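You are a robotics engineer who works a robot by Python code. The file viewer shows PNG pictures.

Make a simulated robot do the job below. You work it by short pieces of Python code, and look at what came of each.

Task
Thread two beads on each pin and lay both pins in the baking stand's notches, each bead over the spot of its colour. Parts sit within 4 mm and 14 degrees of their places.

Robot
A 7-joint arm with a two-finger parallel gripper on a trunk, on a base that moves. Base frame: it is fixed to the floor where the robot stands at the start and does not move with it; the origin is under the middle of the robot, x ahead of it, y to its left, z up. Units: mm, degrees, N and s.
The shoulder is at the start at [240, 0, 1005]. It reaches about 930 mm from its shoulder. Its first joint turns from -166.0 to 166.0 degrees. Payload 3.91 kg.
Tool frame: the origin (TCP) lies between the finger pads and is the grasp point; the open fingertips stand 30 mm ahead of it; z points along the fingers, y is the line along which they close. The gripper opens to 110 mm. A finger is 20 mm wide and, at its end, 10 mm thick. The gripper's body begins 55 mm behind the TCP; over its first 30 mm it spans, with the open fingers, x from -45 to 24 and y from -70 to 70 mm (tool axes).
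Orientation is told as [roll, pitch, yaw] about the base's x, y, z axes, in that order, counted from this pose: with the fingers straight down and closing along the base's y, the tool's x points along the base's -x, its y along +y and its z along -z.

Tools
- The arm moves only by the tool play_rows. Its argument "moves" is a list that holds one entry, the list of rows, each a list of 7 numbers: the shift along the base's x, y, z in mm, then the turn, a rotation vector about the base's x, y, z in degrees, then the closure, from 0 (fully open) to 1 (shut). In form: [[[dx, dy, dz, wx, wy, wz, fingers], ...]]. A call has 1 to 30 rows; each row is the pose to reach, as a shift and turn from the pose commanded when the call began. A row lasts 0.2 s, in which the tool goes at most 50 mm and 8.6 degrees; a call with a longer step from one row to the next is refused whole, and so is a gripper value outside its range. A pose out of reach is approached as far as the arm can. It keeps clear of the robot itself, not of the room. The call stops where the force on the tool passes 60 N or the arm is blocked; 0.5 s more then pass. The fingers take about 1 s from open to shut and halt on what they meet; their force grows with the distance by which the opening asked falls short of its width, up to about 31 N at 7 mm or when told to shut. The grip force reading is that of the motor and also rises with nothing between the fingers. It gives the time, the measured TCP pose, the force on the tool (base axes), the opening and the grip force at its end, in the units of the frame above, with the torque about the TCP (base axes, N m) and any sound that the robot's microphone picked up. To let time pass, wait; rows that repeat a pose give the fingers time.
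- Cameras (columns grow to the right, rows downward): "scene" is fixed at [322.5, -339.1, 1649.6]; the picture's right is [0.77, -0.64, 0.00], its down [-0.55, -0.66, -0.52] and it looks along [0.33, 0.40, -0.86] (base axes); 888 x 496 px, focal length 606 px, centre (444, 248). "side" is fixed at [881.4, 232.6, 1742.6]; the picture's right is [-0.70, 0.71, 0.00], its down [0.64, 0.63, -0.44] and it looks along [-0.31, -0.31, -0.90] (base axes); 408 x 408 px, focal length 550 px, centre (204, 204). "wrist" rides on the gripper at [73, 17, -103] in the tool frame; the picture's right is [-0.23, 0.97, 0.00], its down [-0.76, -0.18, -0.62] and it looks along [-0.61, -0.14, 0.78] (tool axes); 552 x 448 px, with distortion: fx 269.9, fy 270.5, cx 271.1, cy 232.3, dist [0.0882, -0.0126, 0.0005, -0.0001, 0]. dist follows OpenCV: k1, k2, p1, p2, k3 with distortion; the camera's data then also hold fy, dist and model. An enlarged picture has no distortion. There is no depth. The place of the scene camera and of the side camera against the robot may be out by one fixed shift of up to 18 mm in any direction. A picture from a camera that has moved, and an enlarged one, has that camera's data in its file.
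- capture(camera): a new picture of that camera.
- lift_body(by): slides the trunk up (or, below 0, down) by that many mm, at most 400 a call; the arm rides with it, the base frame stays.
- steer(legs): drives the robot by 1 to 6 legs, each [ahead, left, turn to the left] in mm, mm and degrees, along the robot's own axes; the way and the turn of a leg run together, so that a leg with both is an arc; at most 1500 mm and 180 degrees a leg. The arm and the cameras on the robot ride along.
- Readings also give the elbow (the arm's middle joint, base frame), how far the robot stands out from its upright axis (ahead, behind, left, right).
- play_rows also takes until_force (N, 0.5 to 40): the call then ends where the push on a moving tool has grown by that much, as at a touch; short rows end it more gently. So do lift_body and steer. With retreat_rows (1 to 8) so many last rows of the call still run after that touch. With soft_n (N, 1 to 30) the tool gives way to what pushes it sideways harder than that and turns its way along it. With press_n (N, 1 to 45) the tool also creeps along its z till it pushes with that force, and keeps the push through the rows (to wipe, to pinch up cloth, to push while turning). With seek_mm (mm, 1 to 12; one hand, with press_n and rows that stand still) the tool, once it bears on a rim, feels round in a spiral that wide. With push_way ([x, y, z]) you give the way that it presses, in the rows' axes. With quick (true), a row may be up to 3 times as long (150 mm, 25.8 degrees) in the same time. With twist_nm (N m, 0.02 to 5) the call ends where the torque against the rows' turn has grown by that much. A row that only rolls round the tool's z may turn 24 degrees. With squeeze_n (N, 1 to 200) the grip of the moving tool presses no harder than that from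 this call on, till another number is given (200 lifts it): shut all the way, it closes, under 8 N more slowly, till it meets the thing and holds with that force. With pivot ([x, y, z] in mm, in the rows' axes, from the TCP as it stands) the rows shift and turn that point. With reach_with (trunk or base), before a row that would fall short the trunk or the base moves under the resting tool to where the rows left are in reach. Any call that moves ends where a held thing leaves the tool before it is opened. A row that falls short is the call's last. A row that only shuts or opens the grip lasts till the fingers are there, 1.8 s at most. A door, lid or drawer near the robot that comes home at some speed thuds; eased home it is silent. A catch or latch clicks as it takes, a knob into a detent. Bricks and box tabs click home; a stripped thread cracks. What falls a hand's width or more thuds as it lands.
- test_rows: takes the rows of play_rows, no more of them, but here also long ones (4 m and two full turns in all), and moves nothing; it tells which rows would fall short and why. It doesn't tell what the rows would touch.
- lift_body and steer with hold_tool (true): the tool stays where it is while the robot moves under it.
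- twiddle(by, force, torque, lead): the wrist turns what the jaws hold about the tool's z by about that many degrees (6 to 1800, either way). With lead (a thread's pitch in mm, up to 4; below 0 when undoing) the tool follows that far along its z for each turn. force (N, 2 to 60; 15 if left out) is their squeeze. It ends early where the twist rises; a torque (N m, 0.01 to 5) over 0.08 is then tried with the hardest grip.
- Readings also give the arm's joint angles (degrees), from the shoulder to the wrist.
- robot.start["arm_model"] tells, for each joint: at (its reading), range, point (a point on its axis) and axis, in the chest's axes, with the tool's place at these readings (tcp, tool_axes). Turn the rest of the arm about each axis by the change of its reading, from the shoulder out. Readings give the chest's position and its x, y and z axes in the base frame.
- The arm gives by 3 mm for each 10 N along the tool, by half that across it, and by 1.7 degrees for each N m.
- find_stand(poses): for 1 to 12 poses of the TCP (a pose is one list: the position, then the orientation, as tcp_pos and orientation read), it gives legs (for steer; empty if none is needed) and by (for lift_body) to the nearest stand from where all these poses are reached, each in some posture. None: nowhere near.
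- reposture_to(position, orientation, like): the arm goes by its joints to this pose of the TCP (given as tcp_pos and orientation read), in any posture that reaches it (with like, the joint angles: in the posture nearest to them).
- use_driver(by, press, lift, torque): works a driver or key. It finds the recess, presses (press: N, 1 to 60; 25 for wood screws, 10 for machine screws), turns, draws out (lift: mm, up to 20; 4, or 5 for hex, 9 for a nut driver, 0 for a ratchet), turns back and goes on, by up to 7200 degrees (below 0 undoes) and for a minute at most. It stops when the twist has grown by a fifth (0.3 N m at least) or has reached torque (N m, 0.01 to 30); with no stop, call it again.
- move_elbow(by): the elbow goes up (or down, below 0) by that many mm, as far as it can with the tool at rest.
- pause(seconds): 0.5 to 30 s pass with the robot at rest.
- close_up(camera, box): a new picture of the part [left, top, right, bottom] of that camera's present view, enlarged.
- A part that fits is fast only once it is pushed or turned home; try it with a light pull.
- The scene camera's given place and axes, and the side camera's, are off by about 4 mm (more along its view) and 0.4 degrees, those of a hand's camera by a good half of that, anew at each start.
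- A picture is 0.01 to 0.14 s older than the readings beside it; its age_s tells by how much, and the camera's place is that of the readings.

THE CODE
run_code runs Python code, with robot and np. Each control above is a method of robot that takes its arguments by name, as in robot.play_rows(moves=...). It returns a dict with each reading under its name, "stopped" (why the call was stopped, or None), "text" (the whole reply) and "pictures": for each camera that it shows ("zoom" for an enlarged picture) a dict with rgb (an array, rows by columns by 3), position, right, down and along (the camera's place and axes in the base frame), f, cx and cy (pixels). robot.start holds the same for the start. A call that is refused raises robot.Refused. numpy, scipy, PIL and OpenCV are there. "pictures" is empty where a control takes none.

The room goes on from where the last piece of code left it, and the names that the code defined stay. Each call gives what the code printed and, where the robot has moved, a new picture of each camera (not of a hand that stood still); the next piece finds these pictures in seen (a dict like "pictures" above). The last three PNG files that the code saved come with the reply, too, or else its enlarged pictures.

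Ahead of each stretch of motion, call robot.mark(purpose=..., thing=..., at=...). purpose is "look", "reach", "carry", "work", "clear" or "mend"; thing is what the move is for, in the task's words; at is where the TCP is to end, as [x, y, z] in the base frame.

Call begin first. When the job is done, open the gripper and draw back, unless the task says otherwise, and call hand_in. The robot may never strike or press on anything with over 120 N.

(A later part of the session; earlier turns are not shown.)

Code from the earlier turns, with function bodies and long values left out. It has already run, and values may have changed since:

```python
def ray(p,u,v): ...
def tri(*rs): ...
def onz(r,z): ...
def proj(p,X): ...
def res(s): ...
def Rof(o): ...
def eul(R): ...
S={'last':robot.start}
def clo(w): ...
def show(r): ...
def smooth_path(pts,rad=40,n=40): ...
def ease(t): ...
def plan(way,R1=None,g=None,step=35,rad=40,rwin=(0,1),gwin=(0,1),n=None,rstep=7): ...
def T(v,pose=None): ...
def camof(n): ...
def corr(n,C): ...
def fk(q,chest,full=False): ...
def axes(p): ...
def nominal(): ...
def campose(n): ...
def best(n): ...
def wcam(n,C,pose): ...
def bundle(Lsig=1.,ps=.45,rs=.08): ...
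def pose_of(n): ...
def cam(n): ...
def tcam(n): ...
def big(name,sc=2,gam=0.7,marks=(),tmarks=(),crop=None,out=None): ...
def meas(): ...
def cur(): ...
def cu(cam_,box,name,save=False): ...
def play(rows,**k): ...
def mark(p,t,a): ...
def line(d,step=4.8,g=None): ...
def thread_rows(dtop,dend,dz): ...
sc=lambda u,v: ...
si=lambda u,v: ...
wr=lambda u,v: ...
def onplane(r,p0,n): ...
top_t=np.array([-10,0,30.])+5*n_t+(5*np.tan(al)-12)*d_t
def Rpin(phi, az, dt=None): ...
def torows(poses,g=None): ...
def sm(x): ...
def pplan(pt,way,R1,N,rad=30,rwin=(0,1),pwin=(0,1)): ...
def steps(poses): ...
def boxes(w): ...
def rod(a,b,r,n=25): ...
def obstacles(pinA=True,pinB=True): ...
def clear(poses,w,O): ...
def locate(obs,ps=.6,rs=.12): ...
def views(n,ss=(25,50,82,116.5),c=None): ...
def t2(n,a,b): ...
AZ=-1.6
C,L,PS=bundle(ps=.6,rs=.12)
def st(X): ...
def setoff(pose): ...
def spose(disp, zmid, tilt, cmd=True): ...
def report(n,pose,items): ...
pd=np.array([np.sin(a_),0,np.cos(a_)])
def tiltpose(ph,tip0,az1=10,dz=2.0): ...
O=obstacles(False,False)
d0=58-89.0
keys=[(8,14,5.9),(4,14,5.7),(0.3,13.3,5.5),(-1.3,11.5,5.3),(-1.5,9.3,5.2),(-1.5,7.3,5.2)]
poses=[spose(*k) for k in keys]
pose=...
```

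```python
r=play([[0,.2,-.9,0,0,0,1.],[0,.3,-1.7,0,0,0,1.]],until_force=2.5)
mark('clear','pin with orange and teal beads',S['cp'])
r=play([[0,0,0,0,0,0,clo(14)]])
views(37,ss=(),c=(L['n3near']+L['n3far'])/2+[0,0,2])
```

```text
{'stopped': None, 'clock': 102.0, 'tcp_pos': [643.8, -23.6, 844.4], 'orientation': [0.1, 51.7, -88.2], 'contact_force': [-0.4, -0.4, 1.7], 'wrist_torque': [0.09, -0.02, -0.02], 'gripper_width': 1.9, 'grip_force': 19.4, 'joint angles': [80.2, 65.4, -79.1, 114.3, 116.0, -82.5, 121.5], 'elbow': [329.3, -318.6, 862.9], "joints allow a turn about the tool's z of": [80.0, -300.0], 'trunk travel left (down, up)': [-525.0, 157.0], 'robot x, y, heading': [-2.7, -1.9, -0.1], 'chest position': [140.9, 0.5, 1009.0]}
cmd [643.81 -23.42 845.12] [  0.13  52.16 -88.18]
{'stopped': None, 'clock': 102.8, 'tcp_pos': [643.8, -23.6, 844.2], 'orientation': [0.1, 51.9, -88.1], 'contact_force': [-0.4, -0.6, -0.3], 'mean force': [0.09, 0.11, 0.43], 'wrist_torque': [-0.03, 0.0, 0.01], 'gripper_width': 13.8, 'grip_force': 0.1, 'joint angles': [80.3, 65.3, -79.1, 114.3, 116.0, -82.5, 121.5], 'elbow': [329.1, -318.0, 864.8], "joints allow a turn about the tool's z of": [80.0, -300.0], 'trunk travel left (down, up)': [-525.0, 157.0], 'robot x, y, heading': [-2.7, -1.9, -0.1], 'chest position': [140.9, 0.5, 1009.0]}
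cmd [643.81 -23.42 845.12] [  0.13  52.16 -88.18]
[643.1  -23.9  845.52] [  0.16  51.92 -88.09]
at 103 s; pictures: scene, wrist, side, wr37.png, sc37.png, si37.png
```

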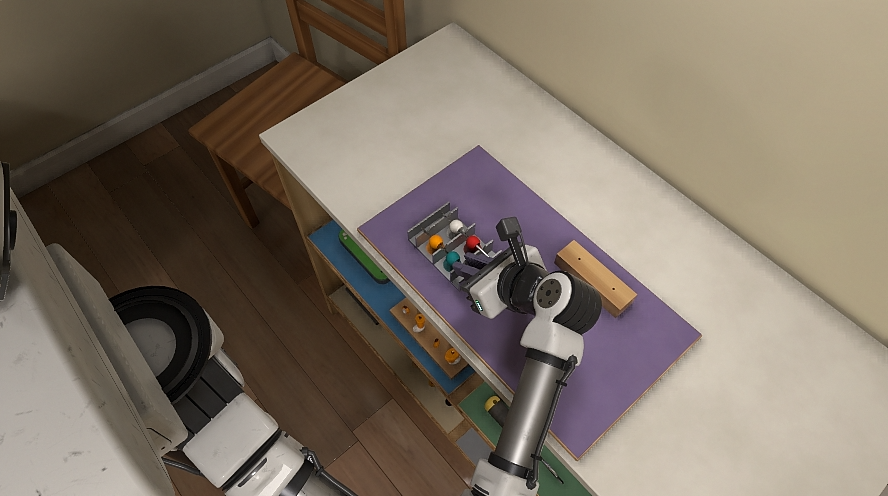

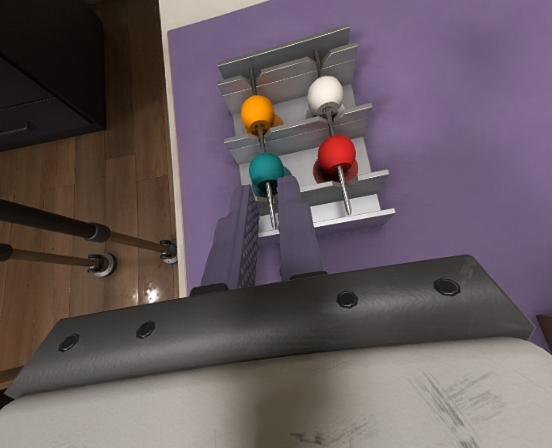

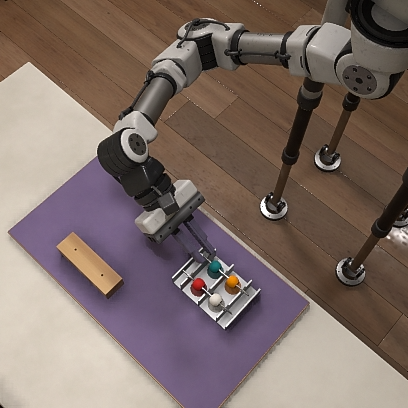

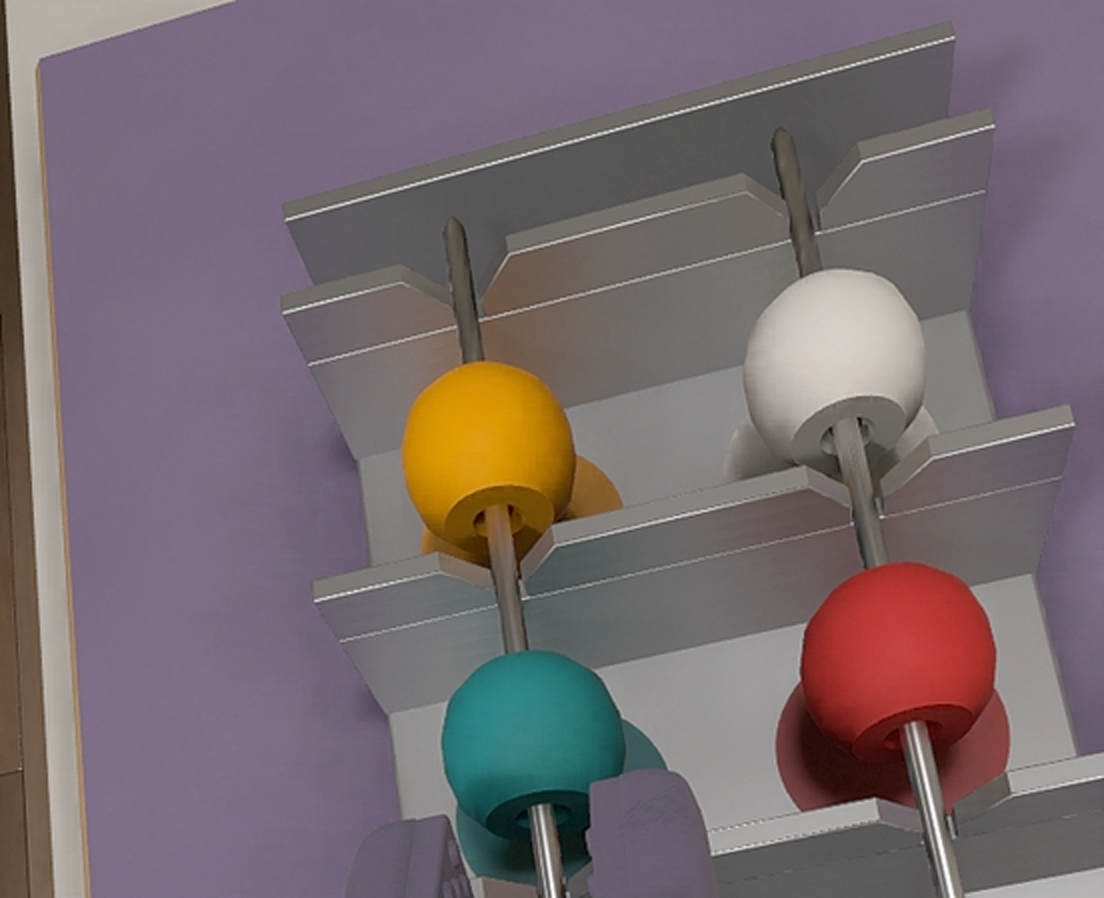

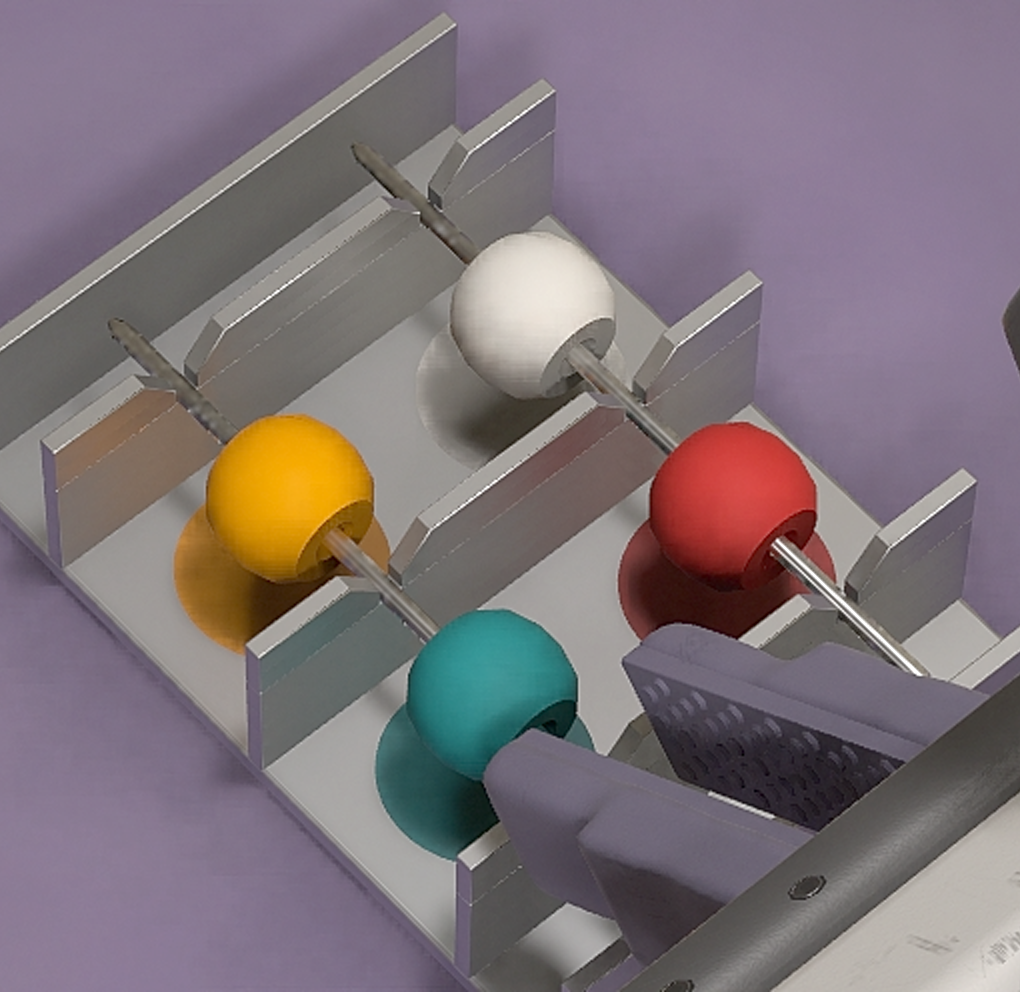

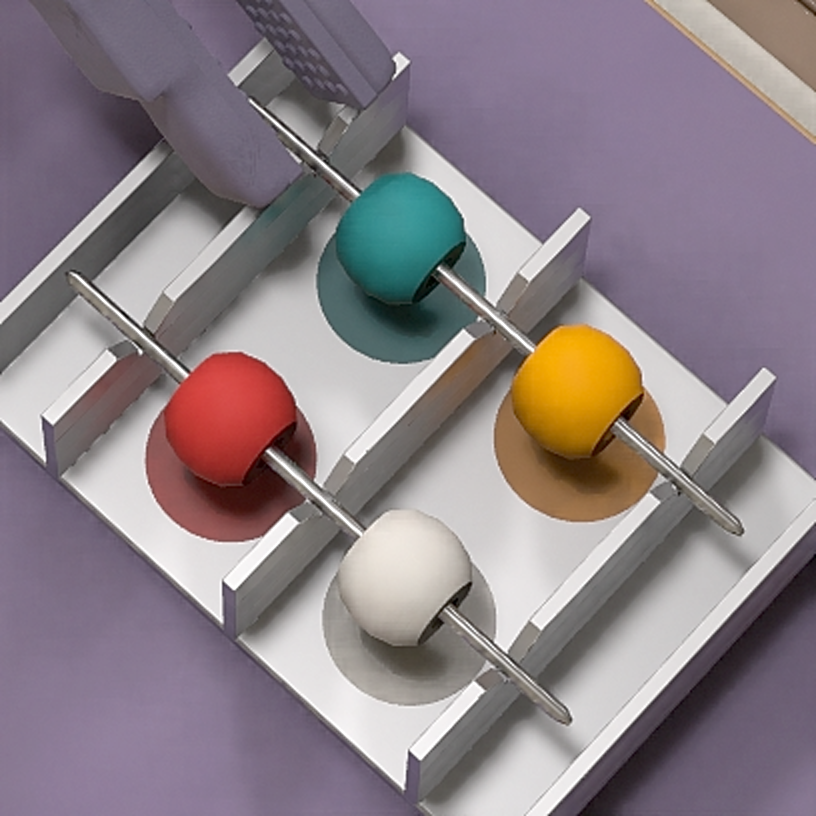

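```python
errs=[]
for k,s,a,b in(('orange','s_or',(290,499),(577,391)),('teal','s_teal',(493,695),(401,239)),('white','s_wh',(533,315),(405,577)),('red','s_red',(733,507),(230,419))):
    X,e=t2(37,a,b);errs.append(np.linalg.norm((X-L[s])[:2]));print(k,st(X),'off its spot by %.1f'%errs[-1])
if max(errs)<3.3:
    p0=T(top_t)
    poses=pplan(top_t,[p0+[0,-12,30],p0+[-10,-85,150]],Rpin(62,AZ,pd),11,rad=20,rwin=(.2,1))
    ws=14+96*sm((np.arange(1,12)-4)/6)
    print(steps(poses));clear(poses,ws,O)
    mark('clear','baking stand',poses[-1][0])
    r=play(torows(poses,[clo(x) for x in ws]))
    views(38,ss=(),c=(L['n3near']+L['n3far'])/2+[0,0,2])
    big('sc38',sc=1)
```

```text
orange [-0.26 18.82  0.46] off its spot by 2.5
teal [  0.04 -21.78   0.39] off its spot by 1.1
white [43.89 19.26  0.65] off its spot by 2.1
red [ 43.73 -21.27   0.45] off its spot by 0.6
(np.float64(23.228352958485132), np.float64(3.8261849208161127))
{'block': (62.1, 'body', 0), 'w1': (100.8, 'f2', 0), 'w2': (79.6, 'f1', 0), 'w3': (38.9, 'f1', 0), 'w4': (4.0, 'f1', 0), 'w5': (10.2, 'f1', 0), 'laid': (25.4, 'f1', 0), 'zmin': (822.5, 'f2')}
{'stopped': None, 'clock': 105.4, 'tcp_pos': [633.3, -97.7, 997.6], 'orientation': [-0.1, 29.4, -88.6], 'contact_force': [-0.6, 0.3, 0.4], 'wrist_torque': [0.0, 0.04, 0.0], 'gripper_width': 110.0, 'grip_force': 0.0, 'joint angles': [78.4, 89.9, -64.2, 109.3, 124.0, -97.3, 128.4], 'elbow': [342.9, -345.9, 1023.6], "joints allow a turn about the tool's z of": [60.0, -310.0], 'trunk travel left (down, up)': [-525.0, 157.0], 'robot x, y, heading': [-2.7, -1.9, -0.1], 'chest position': [138.8, 0.0, 1008.7]}
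cmd [633.59 -99.88 997.1 ] [  0.   29.6 -88.4]
[632.98 -98.04 997.89] [ -0.04  29.4  -88.57]
at 105 s; pictures: scene, wrist, side, wr38.png, si38.png, sc38.png
```

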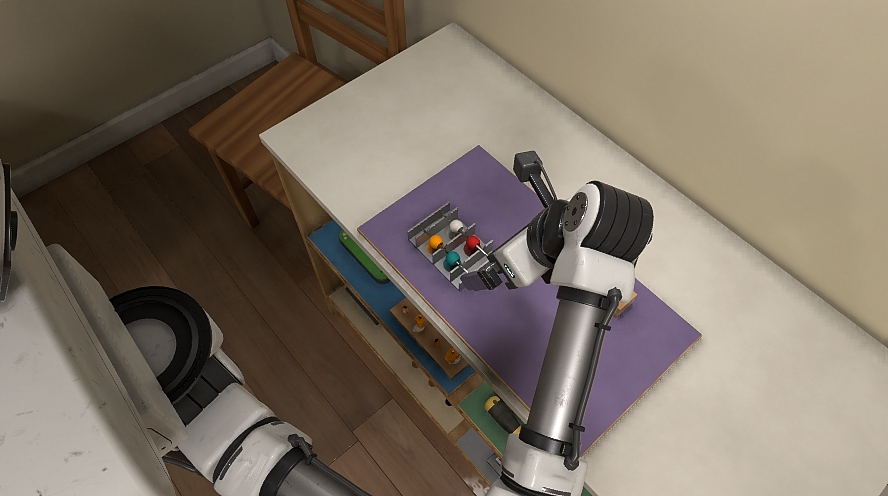

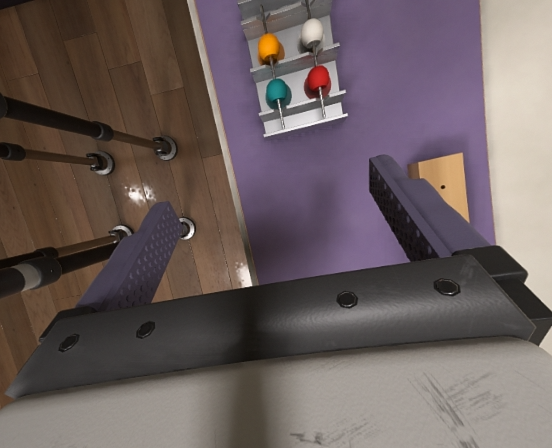

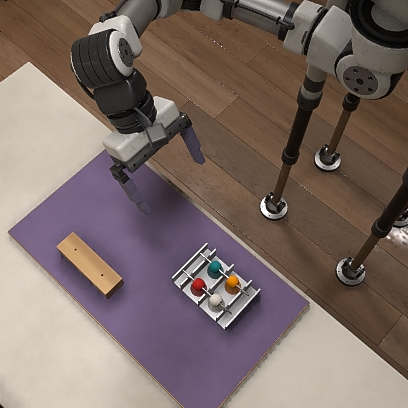

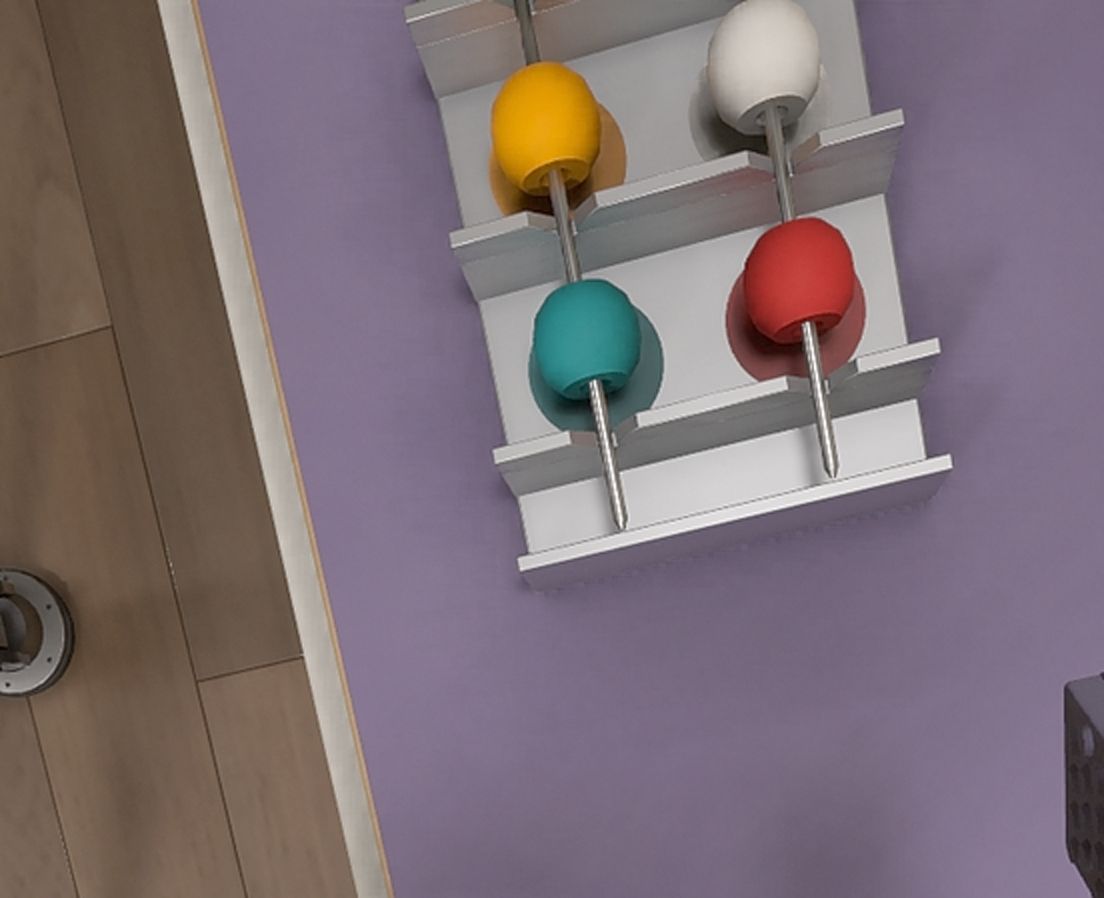

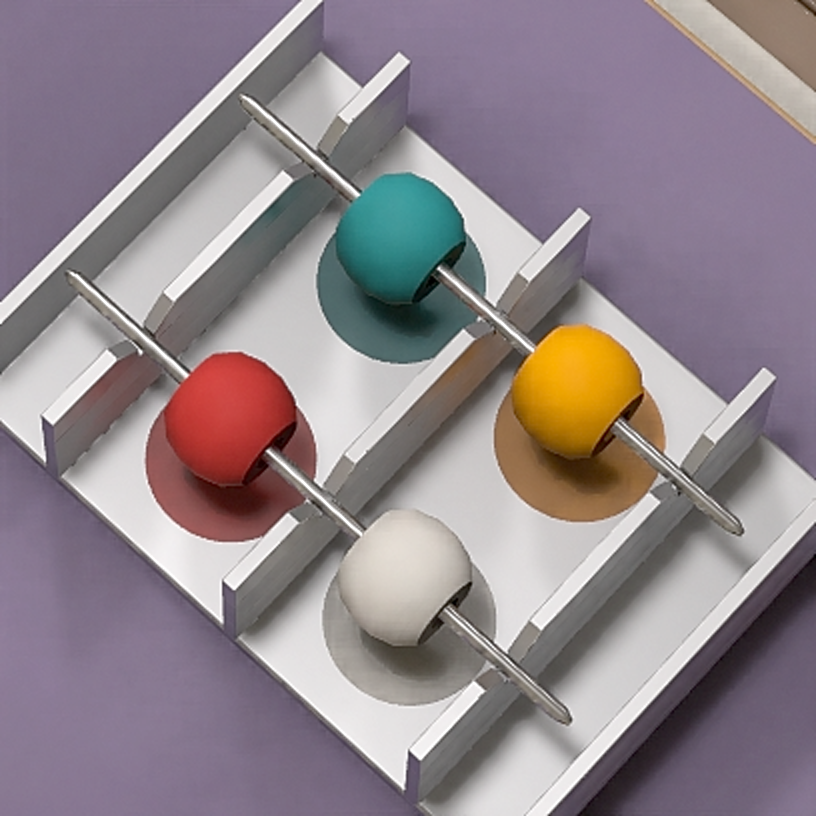

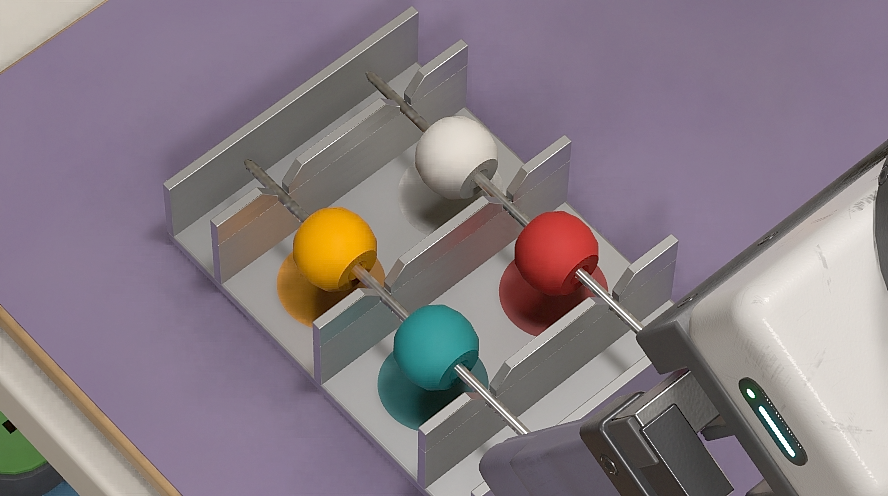

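Request:
hand_in()

```text
Handed in.
```

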